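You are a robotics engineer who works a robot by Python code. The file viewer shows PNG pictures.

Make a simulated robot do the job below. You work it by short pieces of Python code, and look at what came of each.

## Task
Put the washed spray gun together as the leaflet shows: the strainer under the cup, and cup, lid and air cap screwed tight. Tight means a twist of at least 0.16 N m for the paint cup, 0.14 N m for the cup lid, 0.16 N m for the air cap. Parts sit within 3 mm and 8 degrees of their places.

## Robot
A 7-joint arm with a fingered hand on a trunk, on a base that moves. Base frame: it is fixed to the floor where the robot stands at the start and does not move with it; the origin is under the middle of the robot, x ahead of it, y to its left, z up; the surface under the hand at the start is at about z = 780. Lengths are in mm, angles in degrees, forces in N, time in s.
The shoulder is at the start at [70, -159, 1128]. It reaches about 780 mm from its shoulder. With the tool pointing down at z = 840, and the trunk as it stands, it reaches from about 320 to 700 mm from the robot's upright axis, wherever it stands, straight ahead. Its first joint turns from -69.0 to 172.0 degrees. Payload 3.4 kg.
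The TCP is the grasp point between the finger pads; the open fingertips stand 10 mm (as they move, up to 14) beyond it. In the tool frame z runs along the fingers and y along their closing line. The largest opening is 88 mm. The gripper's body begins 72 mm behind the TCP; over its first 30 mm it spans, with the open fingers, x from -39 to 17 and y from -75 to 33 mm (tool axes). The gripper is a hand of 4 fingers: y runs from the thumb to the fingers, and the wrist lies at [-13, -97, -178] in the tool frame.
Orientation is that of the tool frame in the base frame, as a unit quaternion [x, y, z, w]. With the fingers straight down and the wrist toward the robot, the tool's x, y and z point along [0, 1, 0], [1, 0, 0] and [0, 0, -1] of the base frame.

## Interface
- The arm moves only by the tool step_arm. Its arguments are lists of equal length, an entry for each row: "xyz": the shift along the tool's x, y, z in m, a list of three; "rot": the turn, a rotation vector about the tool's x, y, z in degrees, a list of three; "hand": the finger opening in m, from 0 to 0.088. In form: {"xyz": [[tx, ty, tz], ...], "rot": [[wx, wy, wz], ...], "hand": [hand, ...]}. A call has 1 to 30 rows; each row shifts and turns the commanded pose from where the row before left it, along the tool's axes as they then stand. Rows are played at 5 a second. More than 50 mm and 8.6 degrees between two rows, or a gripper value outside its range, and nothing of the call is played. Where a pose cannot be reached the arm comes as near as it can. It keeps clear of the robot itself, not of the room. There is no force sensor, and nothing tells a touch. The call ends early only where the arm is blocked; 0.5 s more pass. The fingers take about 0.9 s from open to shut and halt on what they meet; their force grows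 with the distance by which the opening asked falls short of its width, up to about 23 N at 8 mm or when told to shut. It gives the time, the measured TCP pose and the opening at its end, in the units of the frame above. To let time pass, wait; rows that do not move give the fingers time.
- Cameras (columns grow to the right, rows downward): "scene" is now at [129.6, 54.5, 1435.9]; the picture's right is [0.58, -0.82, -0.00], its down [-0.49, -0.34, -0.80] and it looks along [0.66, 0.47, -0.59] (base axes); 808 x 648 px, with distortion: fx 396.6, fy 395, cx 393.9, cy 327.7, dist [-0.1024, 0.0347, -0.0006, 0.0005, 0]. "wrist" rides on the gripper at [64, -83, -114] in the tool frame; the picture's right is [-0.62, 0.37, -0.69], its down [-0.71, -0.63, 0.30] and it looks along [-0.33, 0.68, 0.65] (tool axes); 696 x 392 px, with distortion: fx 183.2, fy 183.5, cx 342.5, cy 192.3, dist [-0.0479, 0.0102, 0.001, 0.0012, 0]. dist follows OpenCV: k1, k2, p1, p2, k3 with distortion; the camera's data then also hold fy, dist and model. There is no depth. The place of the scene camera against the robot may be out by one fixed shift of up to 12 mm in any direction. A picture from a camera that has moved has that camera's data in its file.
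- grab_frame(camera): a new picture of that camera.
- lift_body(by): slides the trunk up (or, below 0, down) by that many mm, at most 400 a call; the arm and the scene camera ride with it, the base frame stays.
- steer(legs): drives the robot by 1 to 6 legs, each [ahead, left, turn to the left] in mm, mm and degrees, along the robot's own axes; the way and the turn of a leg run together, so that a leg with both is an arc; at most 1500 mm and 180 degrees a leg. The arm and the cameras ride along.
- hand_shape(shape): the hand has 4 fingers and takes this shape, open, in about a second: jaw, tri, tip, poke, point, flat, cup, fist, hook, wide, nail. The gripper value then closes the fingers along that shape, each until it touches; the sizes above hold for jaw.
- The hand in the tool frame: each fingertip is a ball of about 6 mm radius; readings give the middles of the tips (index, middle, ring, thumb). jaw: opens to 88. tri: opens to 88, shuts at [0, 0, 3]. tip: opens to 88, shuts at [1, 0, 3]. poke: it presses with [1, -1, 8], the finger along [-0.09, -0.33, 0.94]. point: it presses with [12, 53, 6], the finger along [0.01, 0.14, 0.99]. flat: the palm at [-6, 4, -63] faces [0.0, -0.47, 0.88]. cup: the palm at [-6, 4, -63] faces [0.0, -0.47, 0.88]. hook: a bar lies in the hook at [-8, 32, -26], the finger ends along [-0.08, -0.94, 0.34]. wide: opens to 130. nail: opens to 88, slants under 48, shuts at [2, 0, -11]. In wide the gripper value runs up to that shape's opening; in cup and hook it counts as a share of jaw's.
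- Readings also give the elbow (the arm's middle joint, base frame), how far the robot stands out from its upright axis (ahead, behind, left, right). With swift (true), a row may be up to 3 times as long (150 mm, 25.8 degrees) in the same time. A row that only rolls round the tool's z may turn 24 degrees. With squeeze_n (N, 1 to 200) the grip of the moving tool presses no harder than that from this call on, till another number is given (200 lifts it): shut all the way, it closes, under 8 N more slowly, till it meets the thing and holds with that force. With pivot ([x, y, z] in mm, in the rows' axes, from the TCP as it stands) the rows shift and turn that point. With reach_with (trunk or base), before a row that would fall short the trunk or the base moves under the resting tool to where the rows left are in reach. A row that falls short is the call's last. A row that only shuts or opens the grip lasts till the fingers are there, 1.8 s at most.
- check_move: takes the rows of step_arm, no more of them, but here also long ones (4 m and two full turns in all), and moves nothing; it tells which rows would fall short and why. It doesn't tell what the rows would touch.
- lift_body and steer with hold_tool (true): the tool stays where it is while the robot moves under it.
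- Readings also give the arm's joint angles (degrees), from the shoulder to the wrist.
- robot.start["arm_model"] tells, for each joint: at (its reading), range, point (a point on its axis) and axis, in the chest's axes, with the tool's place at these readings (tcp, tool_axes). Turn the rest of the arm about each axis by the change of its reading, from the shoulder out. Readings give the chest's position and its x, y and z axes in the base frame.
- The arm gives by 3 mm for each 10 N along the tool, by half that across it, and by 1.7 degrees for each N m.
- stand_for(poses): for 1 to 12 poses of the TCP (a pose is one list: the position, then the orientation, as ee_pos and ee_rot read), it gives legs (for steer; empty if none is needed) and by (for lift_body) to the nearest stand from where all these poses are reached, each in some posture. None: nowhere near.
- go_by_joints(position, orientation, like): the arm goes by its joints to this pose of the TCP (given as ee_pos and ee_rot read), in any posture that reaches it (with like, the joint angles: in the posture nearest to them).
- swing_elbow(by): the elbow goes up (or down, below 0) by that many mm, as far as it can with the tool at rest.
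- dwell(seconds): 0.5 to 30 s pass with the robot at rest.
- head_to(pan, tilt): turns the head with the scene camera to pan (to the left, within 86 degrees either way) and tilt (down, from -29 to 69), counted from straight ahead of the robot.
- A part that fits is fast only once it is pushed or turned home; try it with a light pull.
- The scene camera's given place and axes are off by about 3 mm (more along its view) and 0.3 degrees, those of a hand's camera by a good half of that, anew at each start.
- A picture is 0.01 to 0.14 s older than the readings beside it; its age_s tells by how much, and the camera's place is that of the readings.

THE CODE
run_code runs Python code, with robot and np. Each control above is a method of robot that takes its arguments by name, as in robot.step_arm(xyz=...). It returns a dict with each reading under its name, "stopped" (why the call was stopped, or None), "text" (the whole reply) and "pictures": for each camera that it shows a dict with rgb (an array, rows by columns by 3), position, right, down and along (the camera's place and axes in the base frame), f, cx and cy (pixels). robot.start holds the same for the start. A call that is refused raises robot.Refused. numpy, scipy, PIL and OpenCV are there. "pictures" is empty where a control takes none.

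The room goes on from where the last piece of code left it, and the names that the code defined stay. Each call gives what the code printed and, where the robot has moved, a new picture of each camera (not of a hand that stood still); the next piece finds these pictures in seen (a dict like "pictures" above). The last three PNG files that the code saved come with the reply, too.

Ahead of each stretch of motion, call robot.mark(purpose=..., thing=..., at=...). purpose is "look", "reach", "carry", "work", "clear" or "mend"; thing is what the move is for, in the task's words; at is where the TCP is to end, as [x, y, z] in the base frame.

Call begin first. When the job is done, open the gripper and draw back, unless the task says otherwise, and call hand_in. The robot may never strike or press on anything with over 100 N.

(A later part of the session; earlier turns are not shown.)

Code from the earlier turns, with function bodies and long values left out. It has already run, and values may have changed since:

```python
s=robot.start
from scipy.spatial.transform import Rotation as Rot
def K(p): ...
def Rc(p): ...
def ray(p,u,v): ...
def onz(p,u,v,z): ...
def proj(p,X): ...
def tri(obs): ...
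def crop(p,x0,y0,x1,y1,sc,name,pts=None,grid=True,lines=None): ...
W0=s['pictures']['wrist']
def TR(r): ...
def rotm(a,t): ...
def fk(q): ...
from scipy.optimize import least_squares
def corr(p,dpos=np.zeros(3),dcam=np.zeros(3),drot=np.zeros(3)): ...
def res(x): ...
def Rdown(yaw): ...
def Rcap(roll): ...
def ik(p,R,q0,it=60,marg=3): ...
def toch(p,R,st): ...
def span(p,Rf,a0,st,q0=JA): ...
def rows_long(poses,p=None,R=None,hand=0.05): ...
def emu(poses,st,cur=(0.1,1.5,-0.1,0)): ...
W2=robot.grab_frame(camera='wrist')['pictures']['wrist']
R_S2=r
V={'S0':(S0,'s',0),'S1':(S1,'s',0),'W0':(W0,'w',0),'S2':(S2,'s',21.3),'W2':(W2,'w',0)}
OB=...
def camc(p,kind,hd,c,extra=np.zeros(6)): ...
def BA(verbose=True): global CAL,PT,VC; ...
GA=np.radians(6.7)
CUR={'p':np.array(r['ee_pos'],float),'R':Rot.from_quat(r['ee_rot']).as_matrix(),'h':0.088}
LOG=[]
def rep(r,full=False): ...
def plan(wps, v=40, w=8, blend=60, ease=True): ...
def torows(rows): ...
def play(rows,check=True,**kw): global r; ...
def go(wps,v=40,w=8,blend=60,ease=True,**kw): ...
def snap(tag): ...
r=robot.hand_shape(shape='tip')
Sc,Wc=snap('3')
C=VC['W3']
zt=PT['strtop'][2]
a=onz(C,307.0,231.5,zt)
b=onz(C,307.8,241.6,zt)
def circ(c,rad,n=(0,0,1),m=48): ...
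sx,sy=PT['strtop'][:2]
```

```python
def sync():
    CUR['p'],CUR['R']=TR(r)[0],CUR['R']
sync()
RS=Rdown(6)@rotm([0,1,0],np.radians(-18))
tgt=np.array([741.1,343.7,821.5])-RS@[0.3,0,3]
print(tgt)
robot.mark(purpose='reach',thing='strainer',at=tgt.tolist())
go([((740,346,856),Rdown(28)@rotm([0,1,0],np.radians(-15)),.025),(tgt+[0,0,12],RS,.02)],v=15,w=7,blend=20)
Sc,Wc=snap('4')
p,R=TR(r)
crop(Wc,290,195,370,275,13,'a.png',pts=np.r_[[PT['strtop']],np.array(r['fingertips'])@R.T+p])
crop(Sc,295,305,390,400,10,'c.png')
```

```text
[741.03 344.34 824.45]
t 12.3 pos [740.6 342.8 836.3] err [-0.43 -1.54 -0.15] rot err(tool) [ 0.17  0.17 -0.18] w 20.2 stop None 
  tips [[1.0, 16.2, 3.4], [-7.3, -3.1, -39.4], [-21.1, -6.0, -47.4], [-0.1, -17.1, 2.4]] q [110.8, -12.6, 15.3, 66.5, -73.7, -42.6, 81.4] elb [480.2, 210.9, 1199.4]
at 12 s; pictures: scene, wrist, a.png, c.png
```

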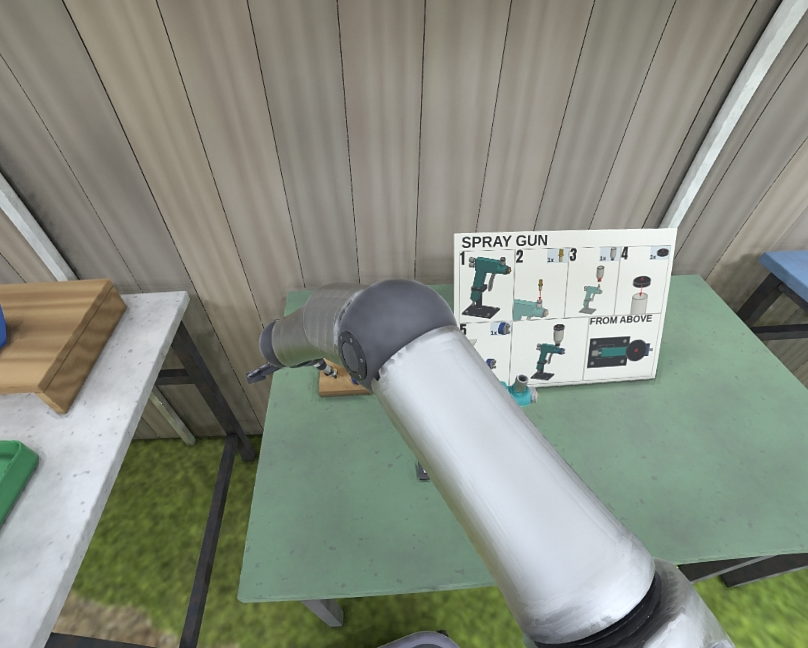

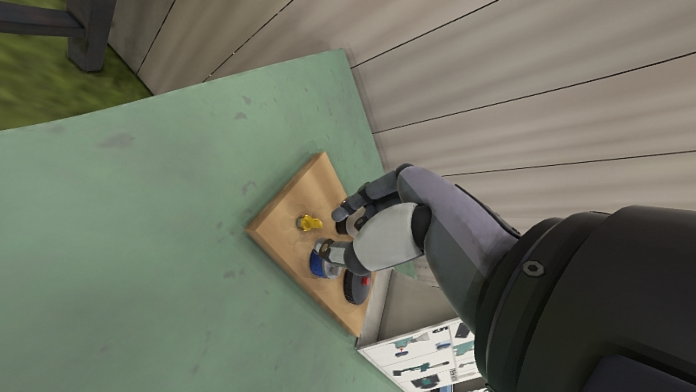

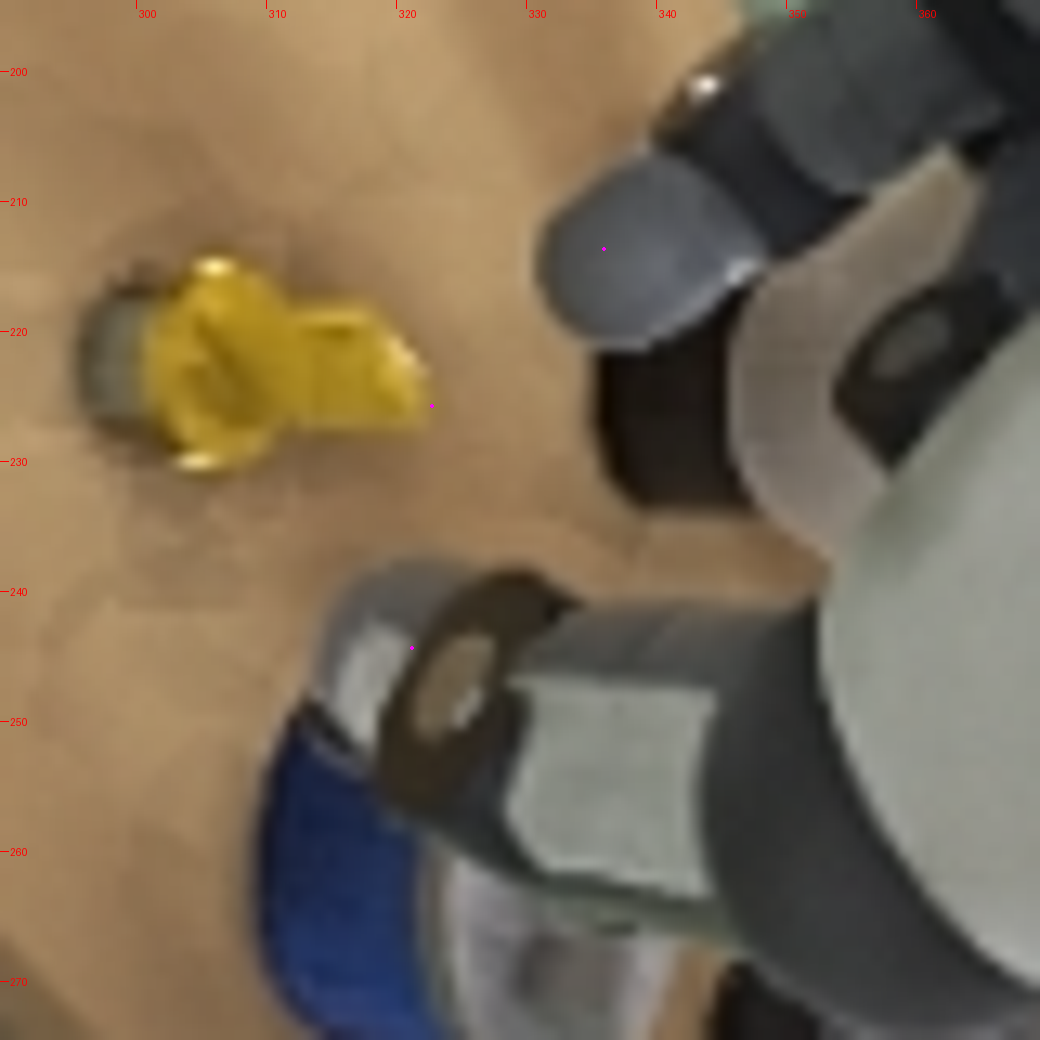

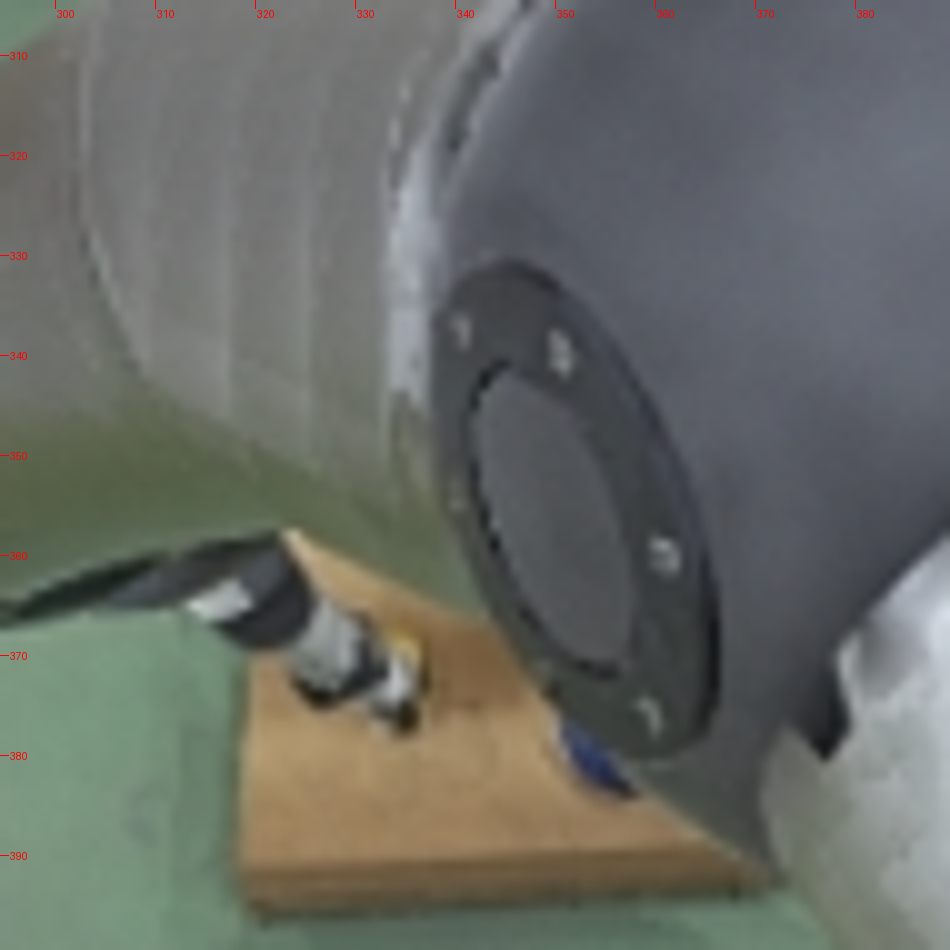

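```python
crop(Wc,235,140,385,345,5.5,'a.png',pts=[PT[k] for k in ['lidknob','captop','bnl','bfl','bnr','strtop']])
crop(Wc,240,215,270,245,20,'b.png',pts=[PT['bnl']])
crop(Wc,310,140,340,170,20,'c.png',pts=[PT['bfl']])
print(proj(Wc,[PT[k] for k in ['lidknob','captop','bnl','bfl','bnr','strtop']]))
for w,rr in[(W0,s),(W2,R_S2),(W3,R_3),(W4,R_4)]:
    p,R=TR(rr);print(R.T@(w['position']-p),np.degrees(Rot.from_matrix(R.T@Rc(w)).as_rotvec()),w['age_s'])
print(r['text'])
```

```text
[[368.64 281.6 ]
 [336.42 261.76]
 [258.15 231.35]
 [326.07 151.76]
 [358.69 337.32]
 [322.76 225.71]]
[  63.78  -83.99 -115.3 ] [-44.82  43.64 128.43] 0.025
[  64.9   -83.82 -114.8 ] [-45.02  43.81 128.41] 0.036
[  64.16  -83.73 -115.92] [-45.08  43.64 128.4 ] 0.033
[  65.08  -84.35 -115.45] [-44.91  43.72 128.43] 0.031
t: 12.3
ee_pos: [740.6, 342.8, 836.3]
ee_rot: [0.66, 0.735, -0.105, 0.114]
gripper_width: 20.2
shape: tip
fingertips: [[1.0, 16.2, 3.4], [-7.3, -3.1, -39.4], [-21.1, -6.0, -47.4], [-0.1, -17.1, 2.4]]
joint angles: [110.8, -12.6, 15.3, 66.5, -73.7, -42.6, 81.4]
elbow: [480.2, 210.9, 1199.4]
joints allow a turn about the tool's z of: [40.0, -90.0]
trunk travel left (down, up): [-750.0, 90.0]
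robot x, y, heading: [138.5, 170.4, 21.3]
stands out: [662.0, 258.0, 264.0, 262.0]
chest position: [141.5, 172.8, 1126.6]
chest axes: [[0.9308, 0.3654, -0.0011], [-0.3654, 0.9308, 0.0004], [0.0012, 0.0, 1.0]]
head pan, tilt: [-18.9, 46.0]
at 12 s; pictures: a.png, b.png, c.png
```

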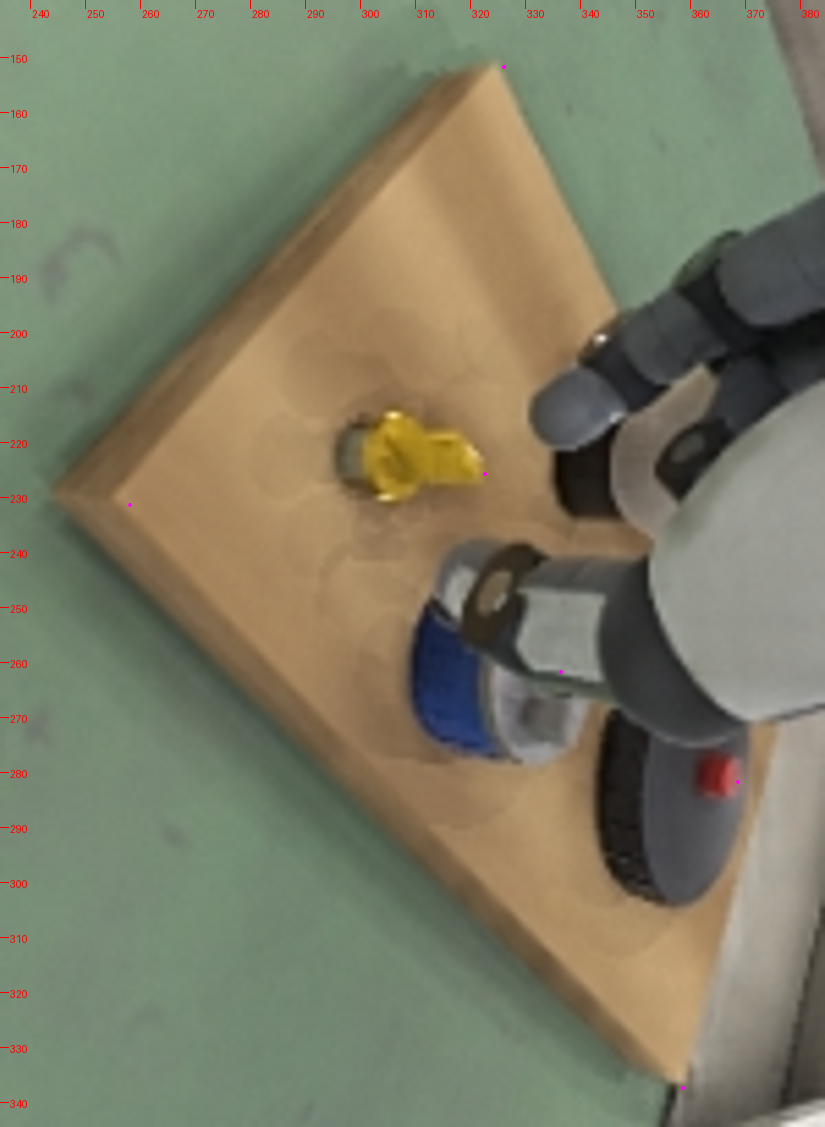

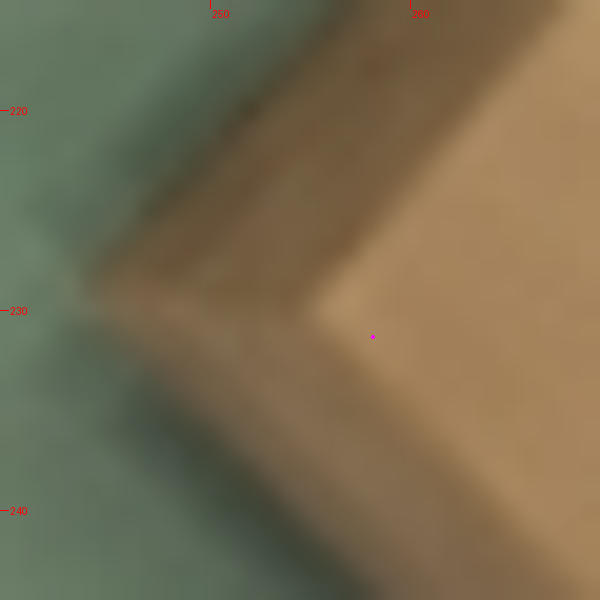

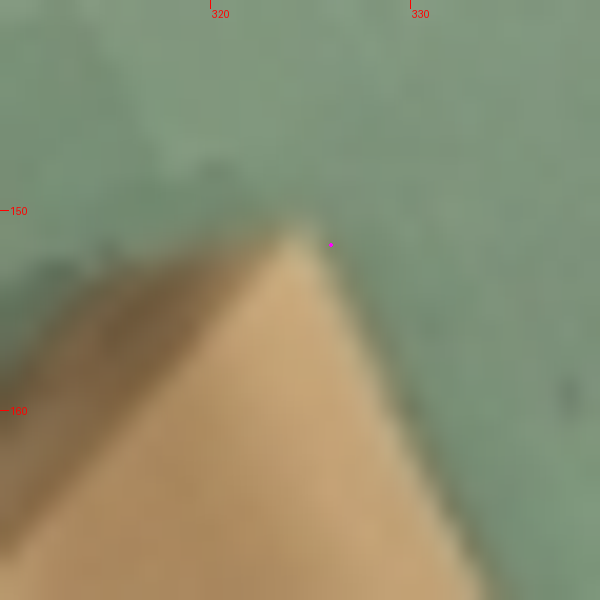

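```python
V['W4']=(W4,'w',0)
OB['strtop']['W4']=(319.6,222.8);OB['bnl']['W4']=(254.8,229.8);OB['bfl']['W4']=(324.4,150.3);OB['lidknob']['W4']=(367.0,280.6);OB['bnr']['W4']=(358.3,336.3)
def BA(verbose=True,sp=.7,sr=.08):
    global CAL,PT,VC,EX
    vn=list(V);pn=list(OB);nv=len(vn)
    def un(x):
        return {v:camc(*V[v],x[:15],x[15+6*i:21+6*i]) for i,v in enumerate(vn)},{k:x[15+6*nv+3*i:18+6*nv+3*i] for i,k in enumerate(pn)}
    def res(x):
        C,Pt=un(x);o=[]
        for v in vn:
            ks=[k for k in pn if v in OB[k]]
            if ks:o+=list(((proj(C[v],[Pt[k] for k in ks])-np.array([OB[k][v] for k in ks]))/.35).ravel())
        o+=list(x[:3]/8)+list(x[3:6]/2.5)+list(x[6:9]/.3)+list(x[9:12]/1.6)+list(x[12:15]/.18)
        o+=list((x[15:15+6*nv].reshape(-1,6)/[sp,sp,sp,sr,sr,sr]).ravel())
        return np.array(o)
    x0=np.r_[np.zeros(15+6*nv),np.concatenate([tri([(V[v][0],*uv) for v,uv in OB[k].items()])[0] for k in pn])]
    sol=least_squares(res,x0);CAL=sol.x[:15];VC,PT=un(sol.x);EX={v:sol.x[15+6*i:21+6*i] for i,v in enumerate(vn)}
    sd=np.sqrt(np.diag(np.linalg.inv(sol.jac.T@sol.jac)))
    if verbose:
        print(sol.cost,CAL,'\n',sd[:15])
        for i,k in enumerate(pn):print(k,PT[k],sd[15+6*nv+3*i:18+6*nv+3*i],{v:np.round(proj(VC[v],PT[k])[0]-uv,1).tolist() for v,uv in OB[k].items() if np.abs(proj(VC[v],PT[k])[0]-uv).max()>.5})
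        for v in vn:print(v,EX[v])
BA()
p,R=TR(r)
crop(VC['W4'],290,195,370,275,13,'a.png',pts=np.r_[[PT['strtop']],np.array(r['fingertips'])@R.T+p])
```

```text
22.765934268207026 [ 1.68  6.32  1.75 -1.35 -1.13  1.79  0.1  -0.41 -0.2   0.43 -0.75  2.02 -0.03  0.11  0.11] 
 [1.8  1.79 3.19 1.76 2.1  1.98 0.13 0.13 0.13 1.41 1.12 1.15 0.12 0.11 0.1 ]
lidknob [776.07 214.55 818.45] [1.29 1.23 1.56] {}
captop [743.41 294.89 817.3 ] [1.27 1.19 1.65] {}
cuprim [796.8  295.68 911.46] [1.99 1.34 2.29] {}
strtop [743.09 344.87 823.65] [1.2  1.19 1.59] {}
inlet [603.03  48.6  999.03] [1.4  1.17 1.78] {}
nozzle [606.19  15.43 958.66] [1.64 1.2  2.06] {}
b1 [561.98 164.46 791.33] [1.25 1.14 1.66] {}
b2 [571.62  81.33 792.14] [1.34 1.16 1.7 ] {}
b3 [627.51  87.62 791.52] [1.4  1.18 1.74] {}
b4 [617.68 171.08 791.46] [1.38 1.23 2.37] {}
bnl [706.2  369.83 797.36] [1.16 1.15 1.64] {'S0': [0.5, -0.3]}
bfl [825.64 384.68 797.93] [1.41 1.26 1.7 ] {}
bfr [853.03 155.82 797.39] [2.3  1.37 2.53] {}
bnr [732.22 141.63 797.41] [1.38 1.32 1.69] {}
S0 [ 0.09  0.39 -0.34 -0.   -0.02  0.02]
S1 [-0.43 -0.19  0.18 -0.04 -0.03 -0.01]
W0 [ 0.22 -0.25 -0.25 -0.02  0.05  0.01]
S2 [ 0.38 -0.01  0.18  0.05  0.02 -0.02]
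W2 [0.04 0.11 0.3  0.02 0.   0.02]
W3 [-0.46  0.35 -0.38  0.03 -0.04 -0.02]
W4 [ 0.16 -0.39  0.32 -0.03  0.02  0.02]
at 12 s; pictures: a.png
```

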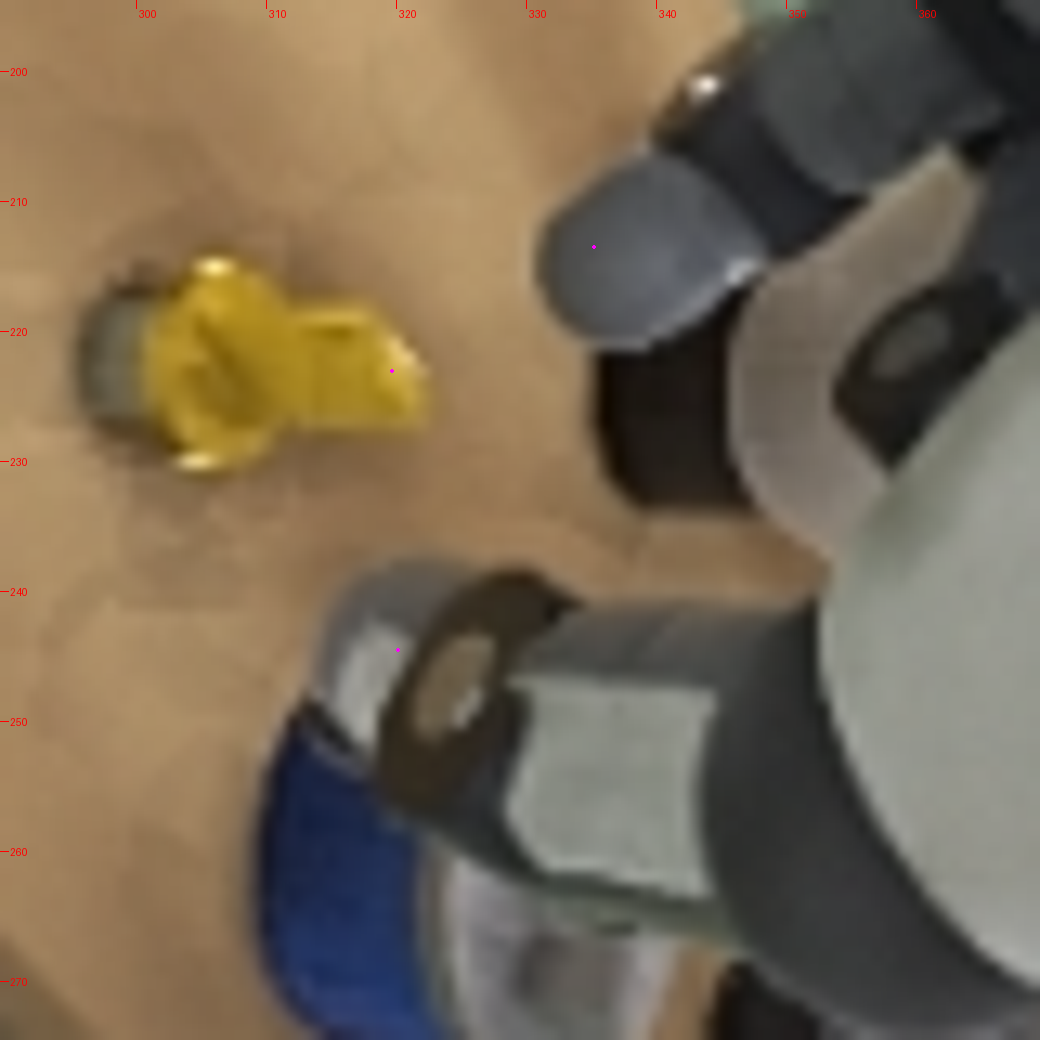

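```python
sync()
tgt=np.array([743.1,344.9,818.0])-RS@[0.6,0,3];print(tgt)
robot.mark(purpose='reach',thing='strainer',at=tgt.tolist())
rows=plan([(tgt,RS,.016)],v=8)+[(tgt,RS,0.0)]
play(rows,squeeze_n=7)
Sc,Wc=snap('5')
p,R=TR(r)
crop(Wc,290,195,370,275,13,'a.png',pts=np.r_[[PT['strtop']],np.array(r['fingertips'])@R.T+p])
```

```text
[743.06 345.25 821.04]
t 14.6 pos [742.  344.8 821.3] err [-1.06 -0.45  0.26] rot err(tool) [ 0.17  0.17 -0.18] w 0.8 stop None 
  tips [[0.7, 5.6, 3.4], [-7.7, -2.8, -42.2], [-21.4, -5.9, -49.9], [-0.2, -4.3, 2.2]] q [107.6, -13.1, 14.4, 63.4, -73.8, -42.3, 81.3] elb [490.4, 214.9, 1184.6]
at 15 s; pictures: scene, wrist, a.png
```

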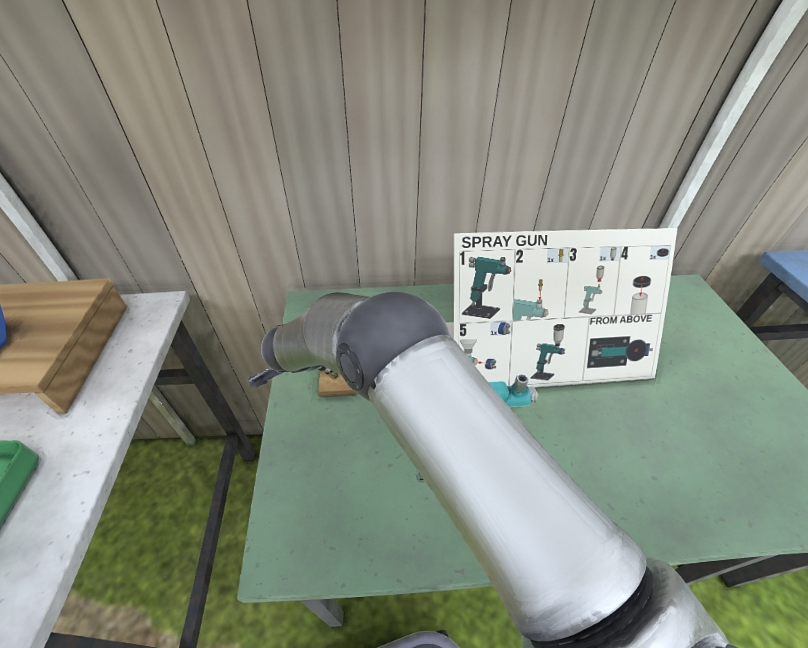

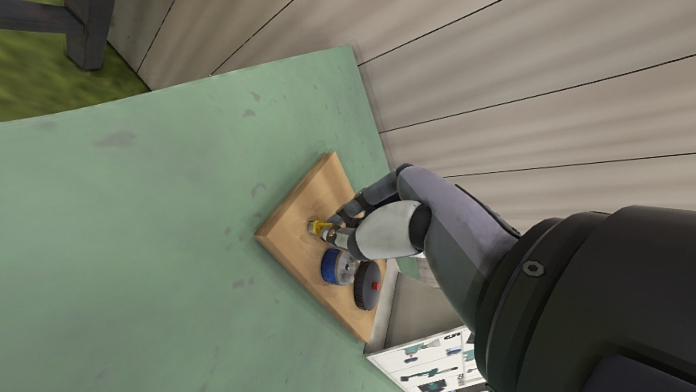

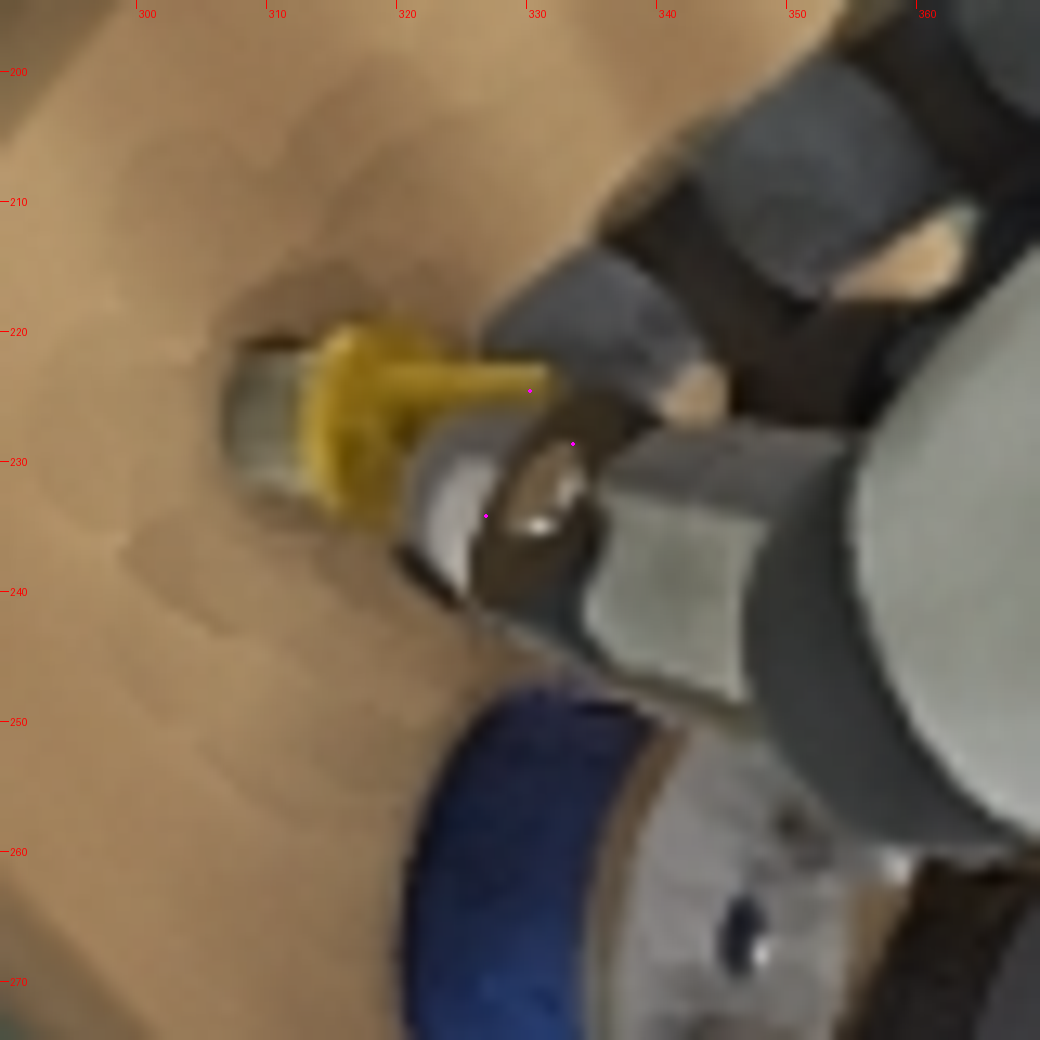

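```python
G_str=(CUR['p'].copy(),CUR['R'].copy(),TR(r))
robot.mark(purpose='carry',thing='strainer',at=[603,49,1015])
rows=[(CUR['p']+[0,0,d],RS,0.0) for d in (3,9,17,27,40,52,60)]
play(rows)
Sc,Wc=snap('6')
p,R=TR(r)
crop(Wc,285,195,365,275,13,'a.png',pts=np.array(r['fingertips'])@R.T+p)
```

```text
t 16.6 pos [742.6 345.3 880.5] err [-0.46  0.05 -0.54] rot err(tool) [ 0.17  0.17 -0.18] w 0.5 stop None 
  tips [[0.7, 5.6, 3.4], [-6.7, -2.0, -48.0], [-20.5, -3.4, -55.2], [-0.2, -4.3, 2.2]] q [116.6, -10.8, 18.2, 68.6, -71.2, -45.3, 76.7] elb [481.4, 198.7, 1225.5]
at 17 s; pictures: scene, wrist, a.png
```

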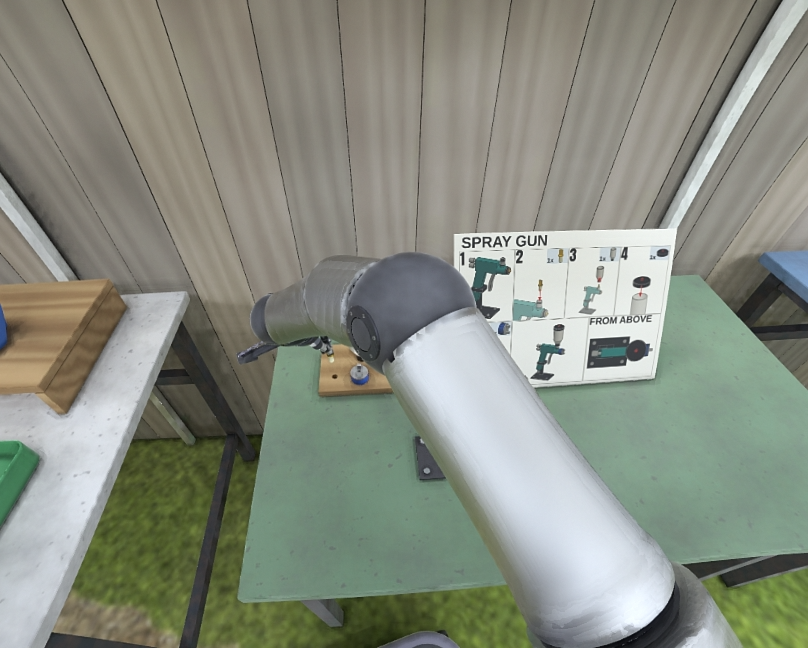

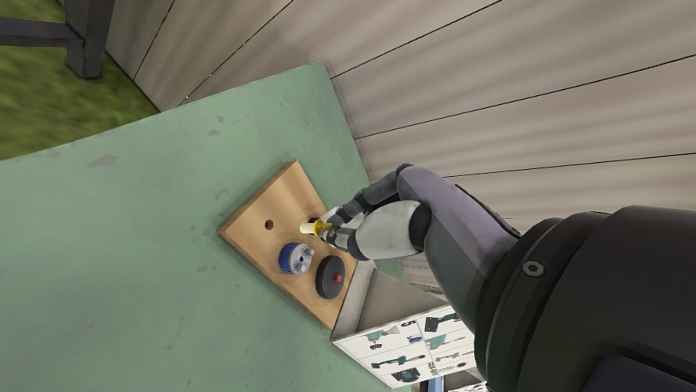

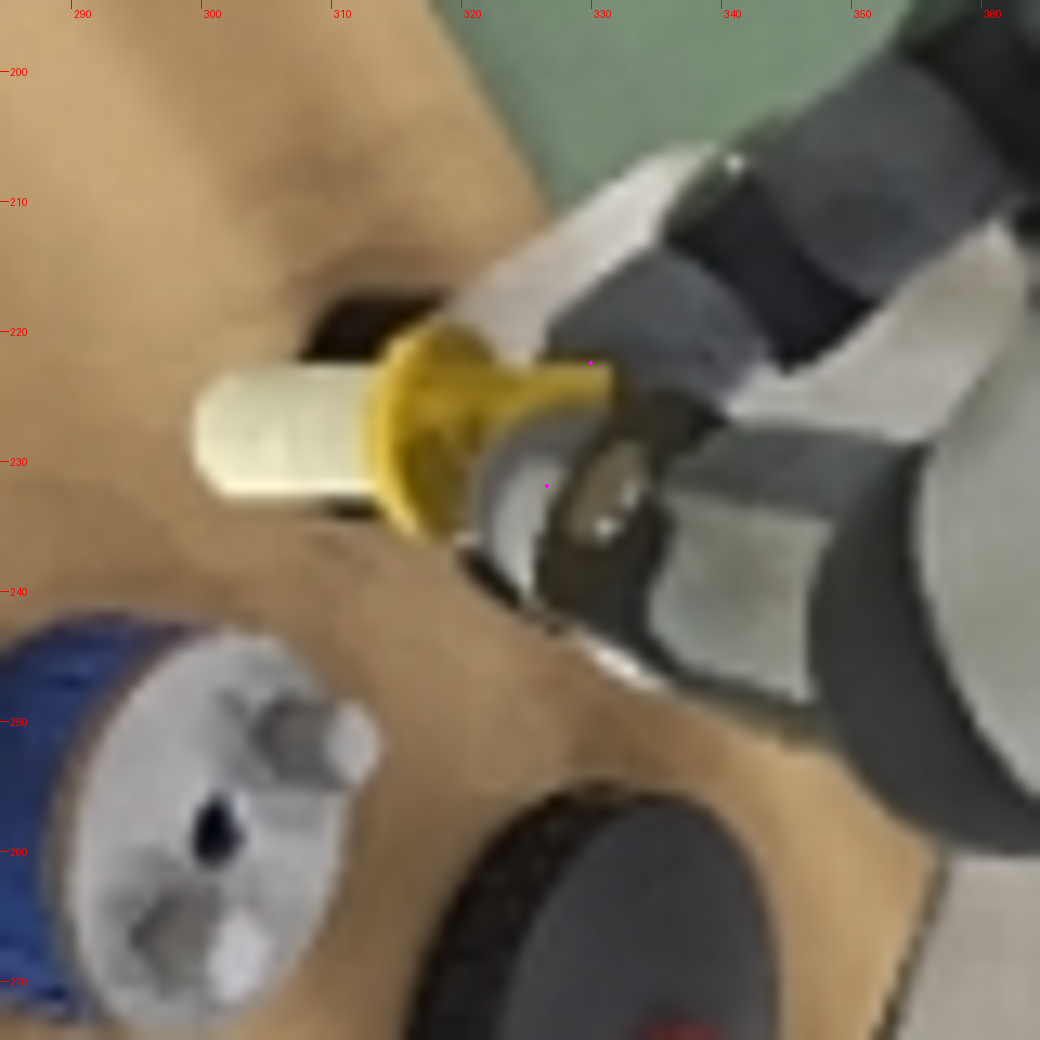

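```python
def cam_in_tool():
    ps=[];Rs=[]
    for k in [k for k in globals() if k.startswith('R_') and ('W'+k[2:]) in globals()]:
        w=globals()['W'+k[2:]];p,R=TR(globals()[k]);ps.append(R.T@(w['position']-p));Rs.append(R.T@Rc(w))
    return np.mean(ps,0),Rot.from_matrix(Rs).mean().as_matrix(),np.array(ps)
def toolcam(w):
    c,Rm,_=cam_in_tool();q=dict(w);q['position']=c;q['right'],q['down'],q['along']=Rm.T
    return camc(q,'w',0,CAL)
print(cam_in_tool())
T6=toolcam(W6);dn=RS.T@[0,0,-1]
g=np.array([0.3,0.7,3.0])
crop(T6,290,210,340,245,20,'a.png',pts=[g+dn*d for d in range(-5,40,5)],lines=[circ(g+dn*10,7,dn),circ(g+dn*30,4.5,dn)])
RI=Rdown(85)@rotm([0,1,0],np.radians(-18))
sync()
pre=np.array([603,48.6,999+12+31])-RI@g;print(pre)
go([((735,335,1040),Rdown(20)@rotm([0,1,0],np.radians(-18)),0.),(pre+[15,20,45],RI,0.),(pre,RI,0.)],v=40,w=8,blend=80)
Sc,Wc=snap('7')
crop(Wc,270,195,350,275,13,'b.png',pts=[PT['inlet']])
crop(Sc,490,335,560,415,13,'c.png',pts=[PT['inlet']])
```

```text
(array([  64.41,  -83.32, -115.17]), array([[-0.62, -0.72, -0.32],
       [ 0.37, -0.63,  0.68],
       [-0.69,  0.3 ,  0.65]]), array([[  64.16,  -83.73, -115.92],
       [  65.08,  -84.35, -115.45],
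       [  64.81,  -81.79, -114.74],
       [  63.58,  -83.43, -114.55]]))
[ 602.3    47.96 1044.95]
t 20.8 pos [ 603.6   47.6 1046.2] err [ 1.3  -0.36  1.25] rot err(tool) [0.04 0.04 0.1 ] w 0.0 stop None 
  tips [[0.7, 5.6, 3.4], [-6.7, -2.0, -48.0], [-20.5, -3.4, -55.2], [0.6, -5.4, 3.5]] q [155.9, 105.6, 52.1, 124.6, -76.6, -80.9, -42.1] elb [358.6, -209.2, 1071.1]
at 21 s; pictures: scene, wrist, a.png, b.png, c.png
```

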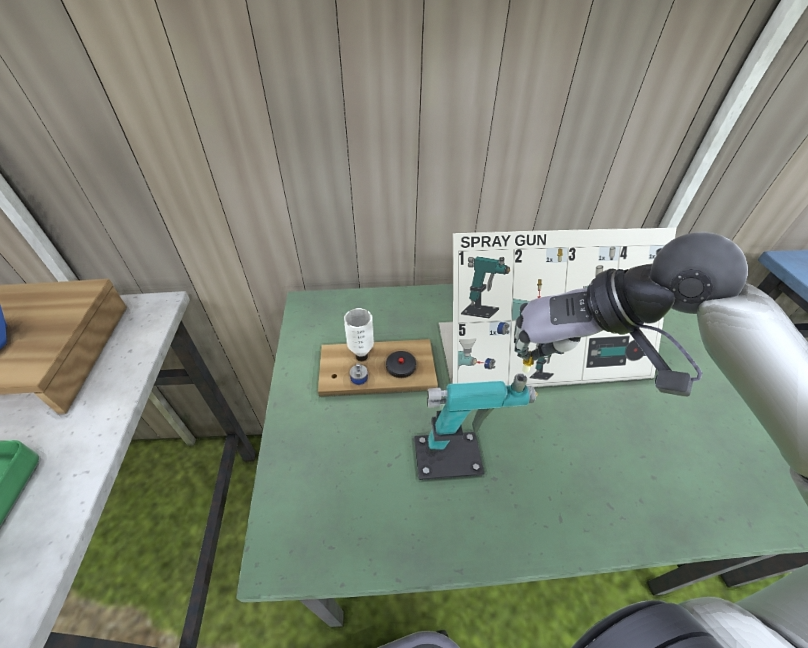

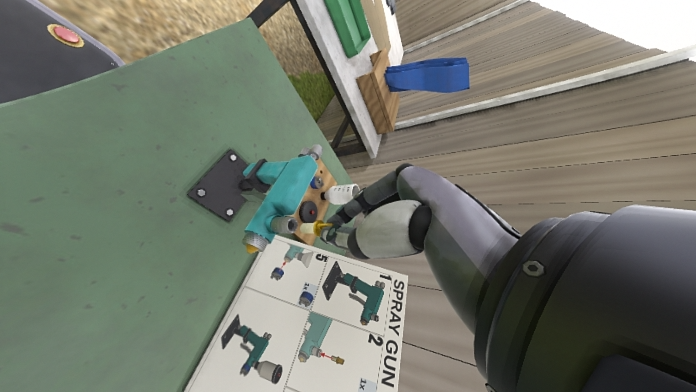

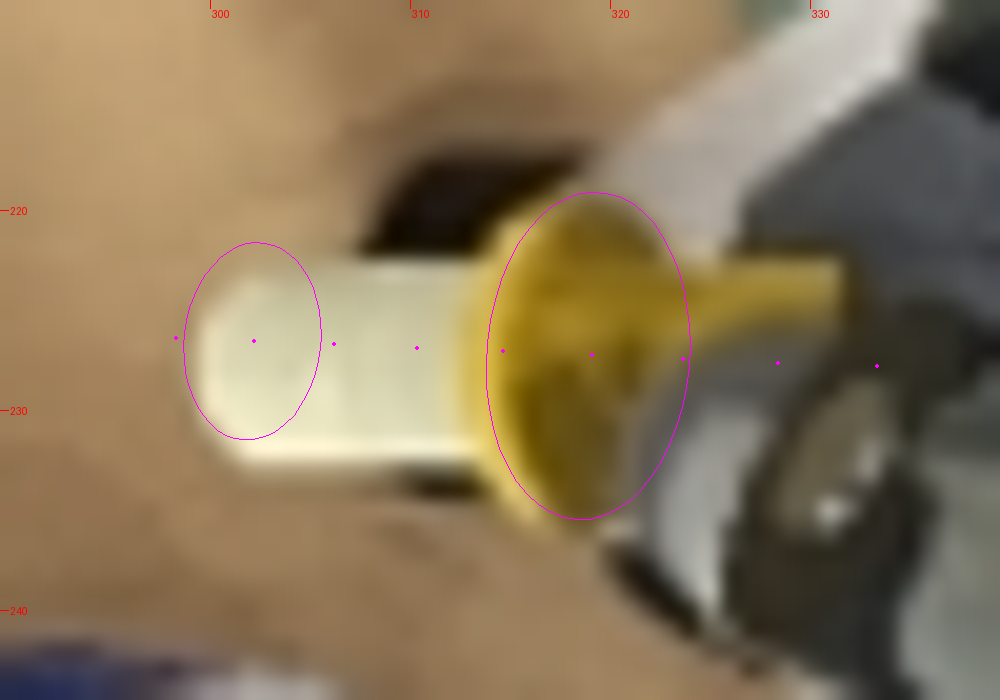

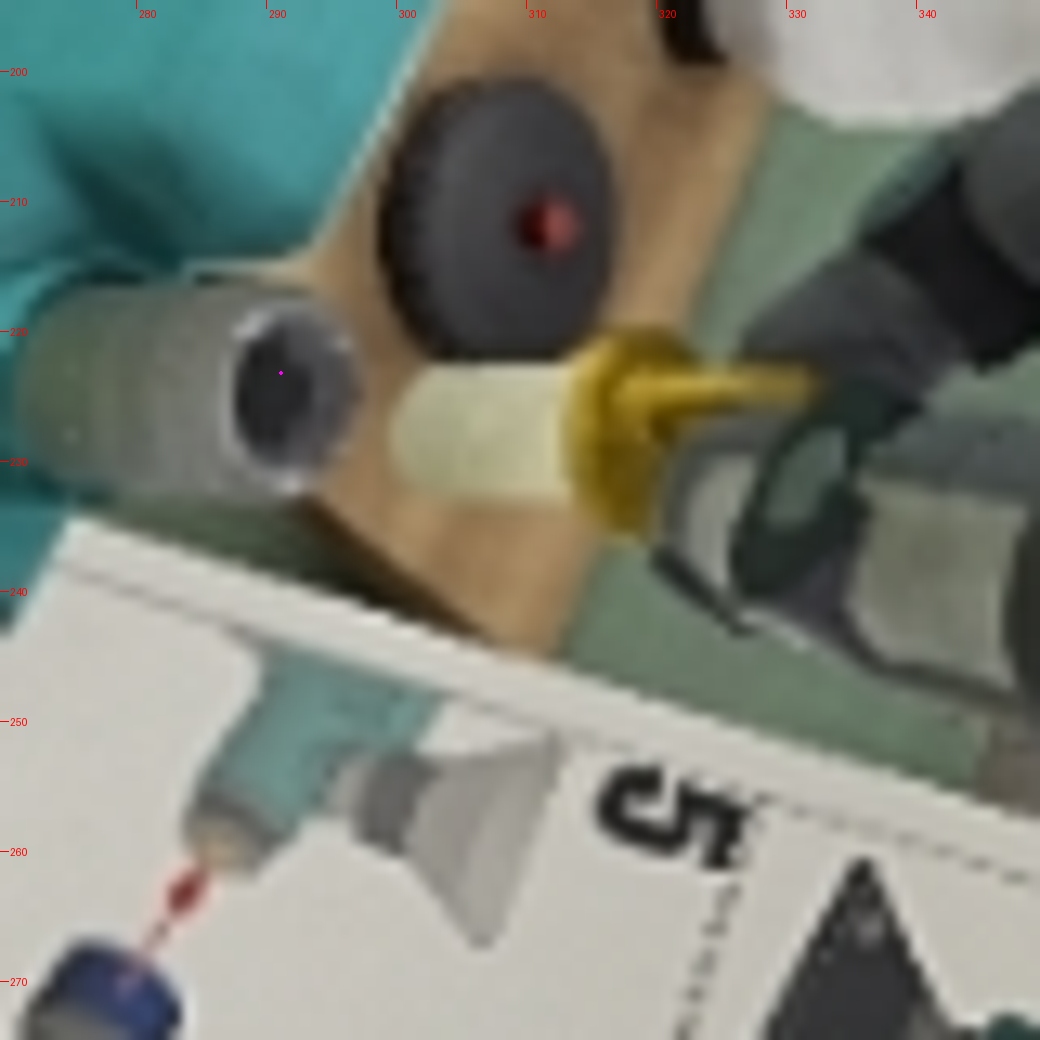

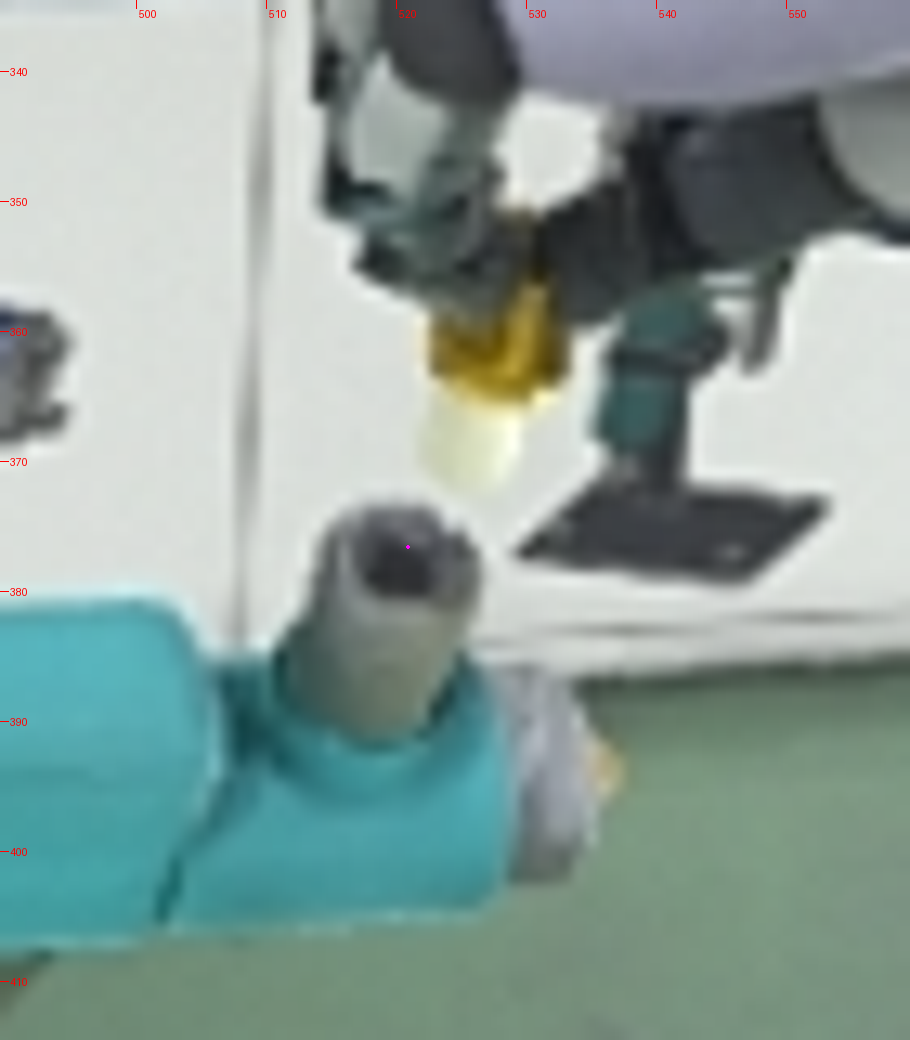

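```python
crop(Wc,180,140,280,260,9,'a.png',pts=[PT[k] for k in ['b1','b2','b3','nozzle']])
V['W7']=(W7,'w',0);V['S7']=(S7,'s',21.3)
OB['inlet']['W7']=(291.8,224.8);OB['inlet']['S7']=(520.4,377.3);OB['lidknob']['W7']=(312.4,211.8)
Wc7,Sc7=Wc,Sc
A=tri([(Wc,291.8,224.8),(Sc,520.4,377.3)]);B=tri([(Wc,302.6,227.65),(Sc,525.5,369.7)]);C=tri([(Wc,318.1,228.0),(Sc,527.8,361.8)])
print(A,B,C,sep='\n');print(B[0]-A[0],C[0]-A[0])
crop(Wc,265,205,335,245,16,'b.png',lines=[circ(A[0],8.5),circ(A[0]-[0,0,20],8.5),circ(B[0],4.5),circ(C[0],7)],pts=[A[0]+[0,0,z] for z in range(0,50,5)])
crop(Sc,505,345,545,400,18,'c.png',lines=[circ(A[0],8.5),circ(A[0]-[0,0,20],8.5),circ(B[0],4.5),circ(C[0],7)],pts=[A[0]+[0,0,z] for z in range(0,50,5)])
```

```text
(array([604.68,  48.57, 997.17]), [array([-1.07, -0.61]), array([ 0.  , -0.89])])
(array([ 604.49,   45.6 , 1013.8 ]), [array([-0.93, -0.58]), array([ 0.05, -0.76])])
(array([ 604.67,   46.48, 1030.85]), [array([-1.5 , -1.03]), array([ 0.18, -1.22])])
[-0.2  -2.96 16.64] [-0.01 -2.08 33.68]
at 21 s; pictures: a.png, b.png, c.png
```

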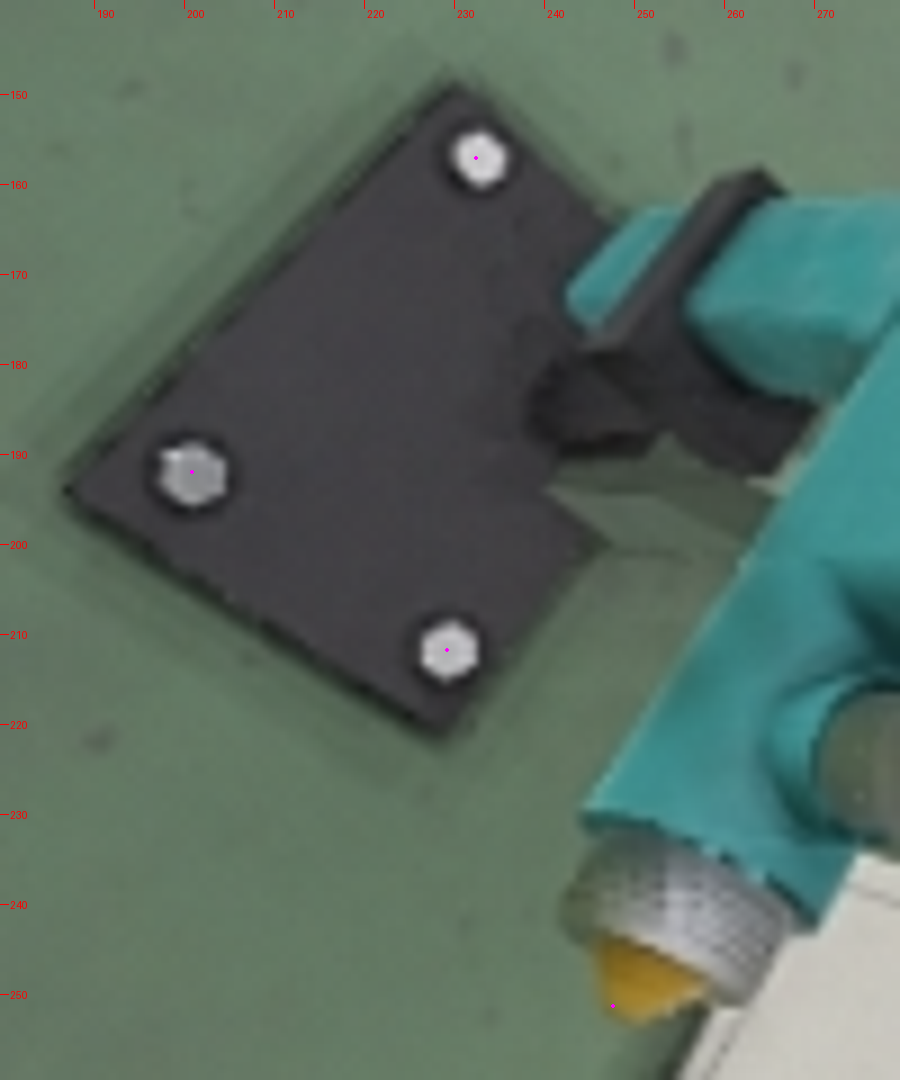

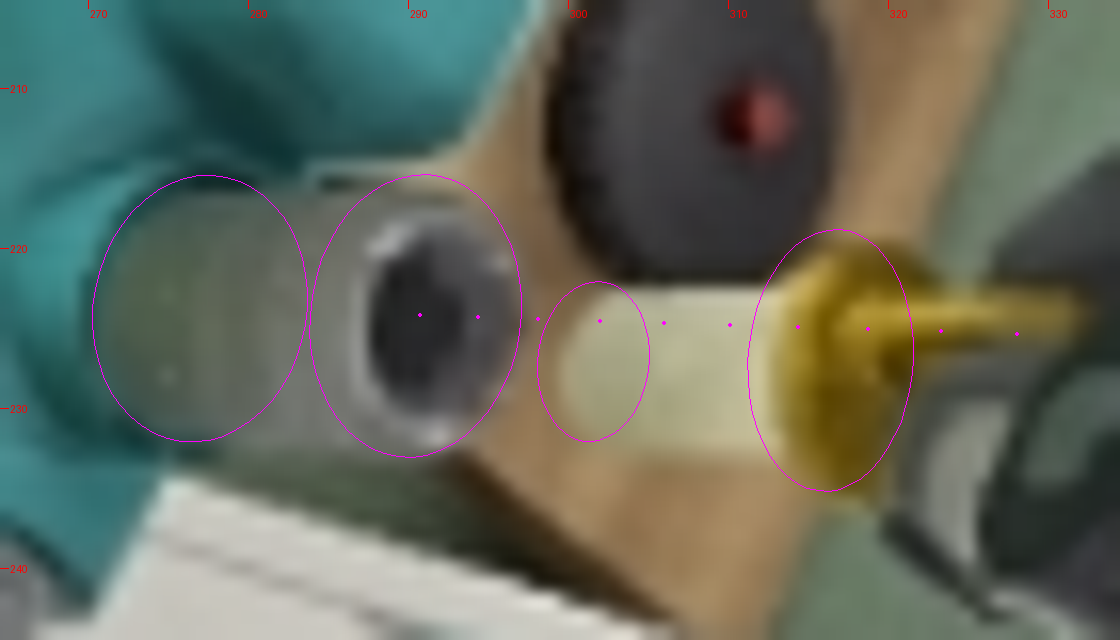

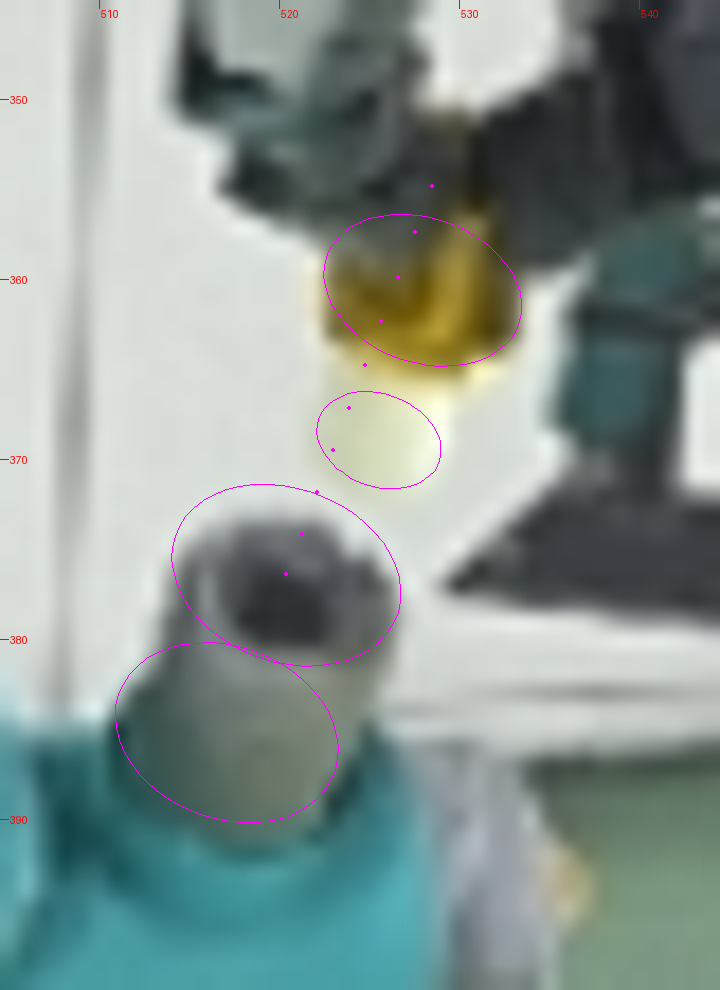

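```python
OB['b1']['W7']=(232.8,157.0);OB['b2']['W7']=(201.0,192.1);OB['b3']['W7']=(229.4,211.7)
def nudge(dp,drot=(0,0,0),pivot=None):
    # world shift and world rotation (deg) about a world offset 'pivot' from the TCP
    Q=Rot.from_rotvec(np.radians(drot)).as_matrix();pv=np.zeros(3) if pivot is None else np.array(pivot,float)
    return CUR['p']+pv-Q@pv+np.array(dp,float),Q@CUR['R']
p1,R1=nudge([0.2,2.9,-14.5],(2,0,0),(0.9,-2,-32))
go([(p1,R1,0.)],v=7)
Sc,Wc=snap('8')
crop(Wc,270,205,340,245,16,'b.png')
crop(Sc,505,350,545,400,18,'c.png')
```

```text
t 21.9 pos [ 603.6   49.5 1032.5] err [ 1.1  -0.24  2.  ] rot err(tool) [ 0.28  0.05 -0.02] w 0.0 stop None 
  tips [[0.7, 5.6, 3.4], [-6.7, -2.0, -48.0], [-20.5, -3.4, -55.2], [0.6, -5.4, 3.5]] q [148.8, 106.8, 55.7, 125.5, -76.2, -76.8, -43.7] elb [349.5, -209.7, 1069.2]
at 22 s; pictures: scene, wrist, b.png, c.png
```

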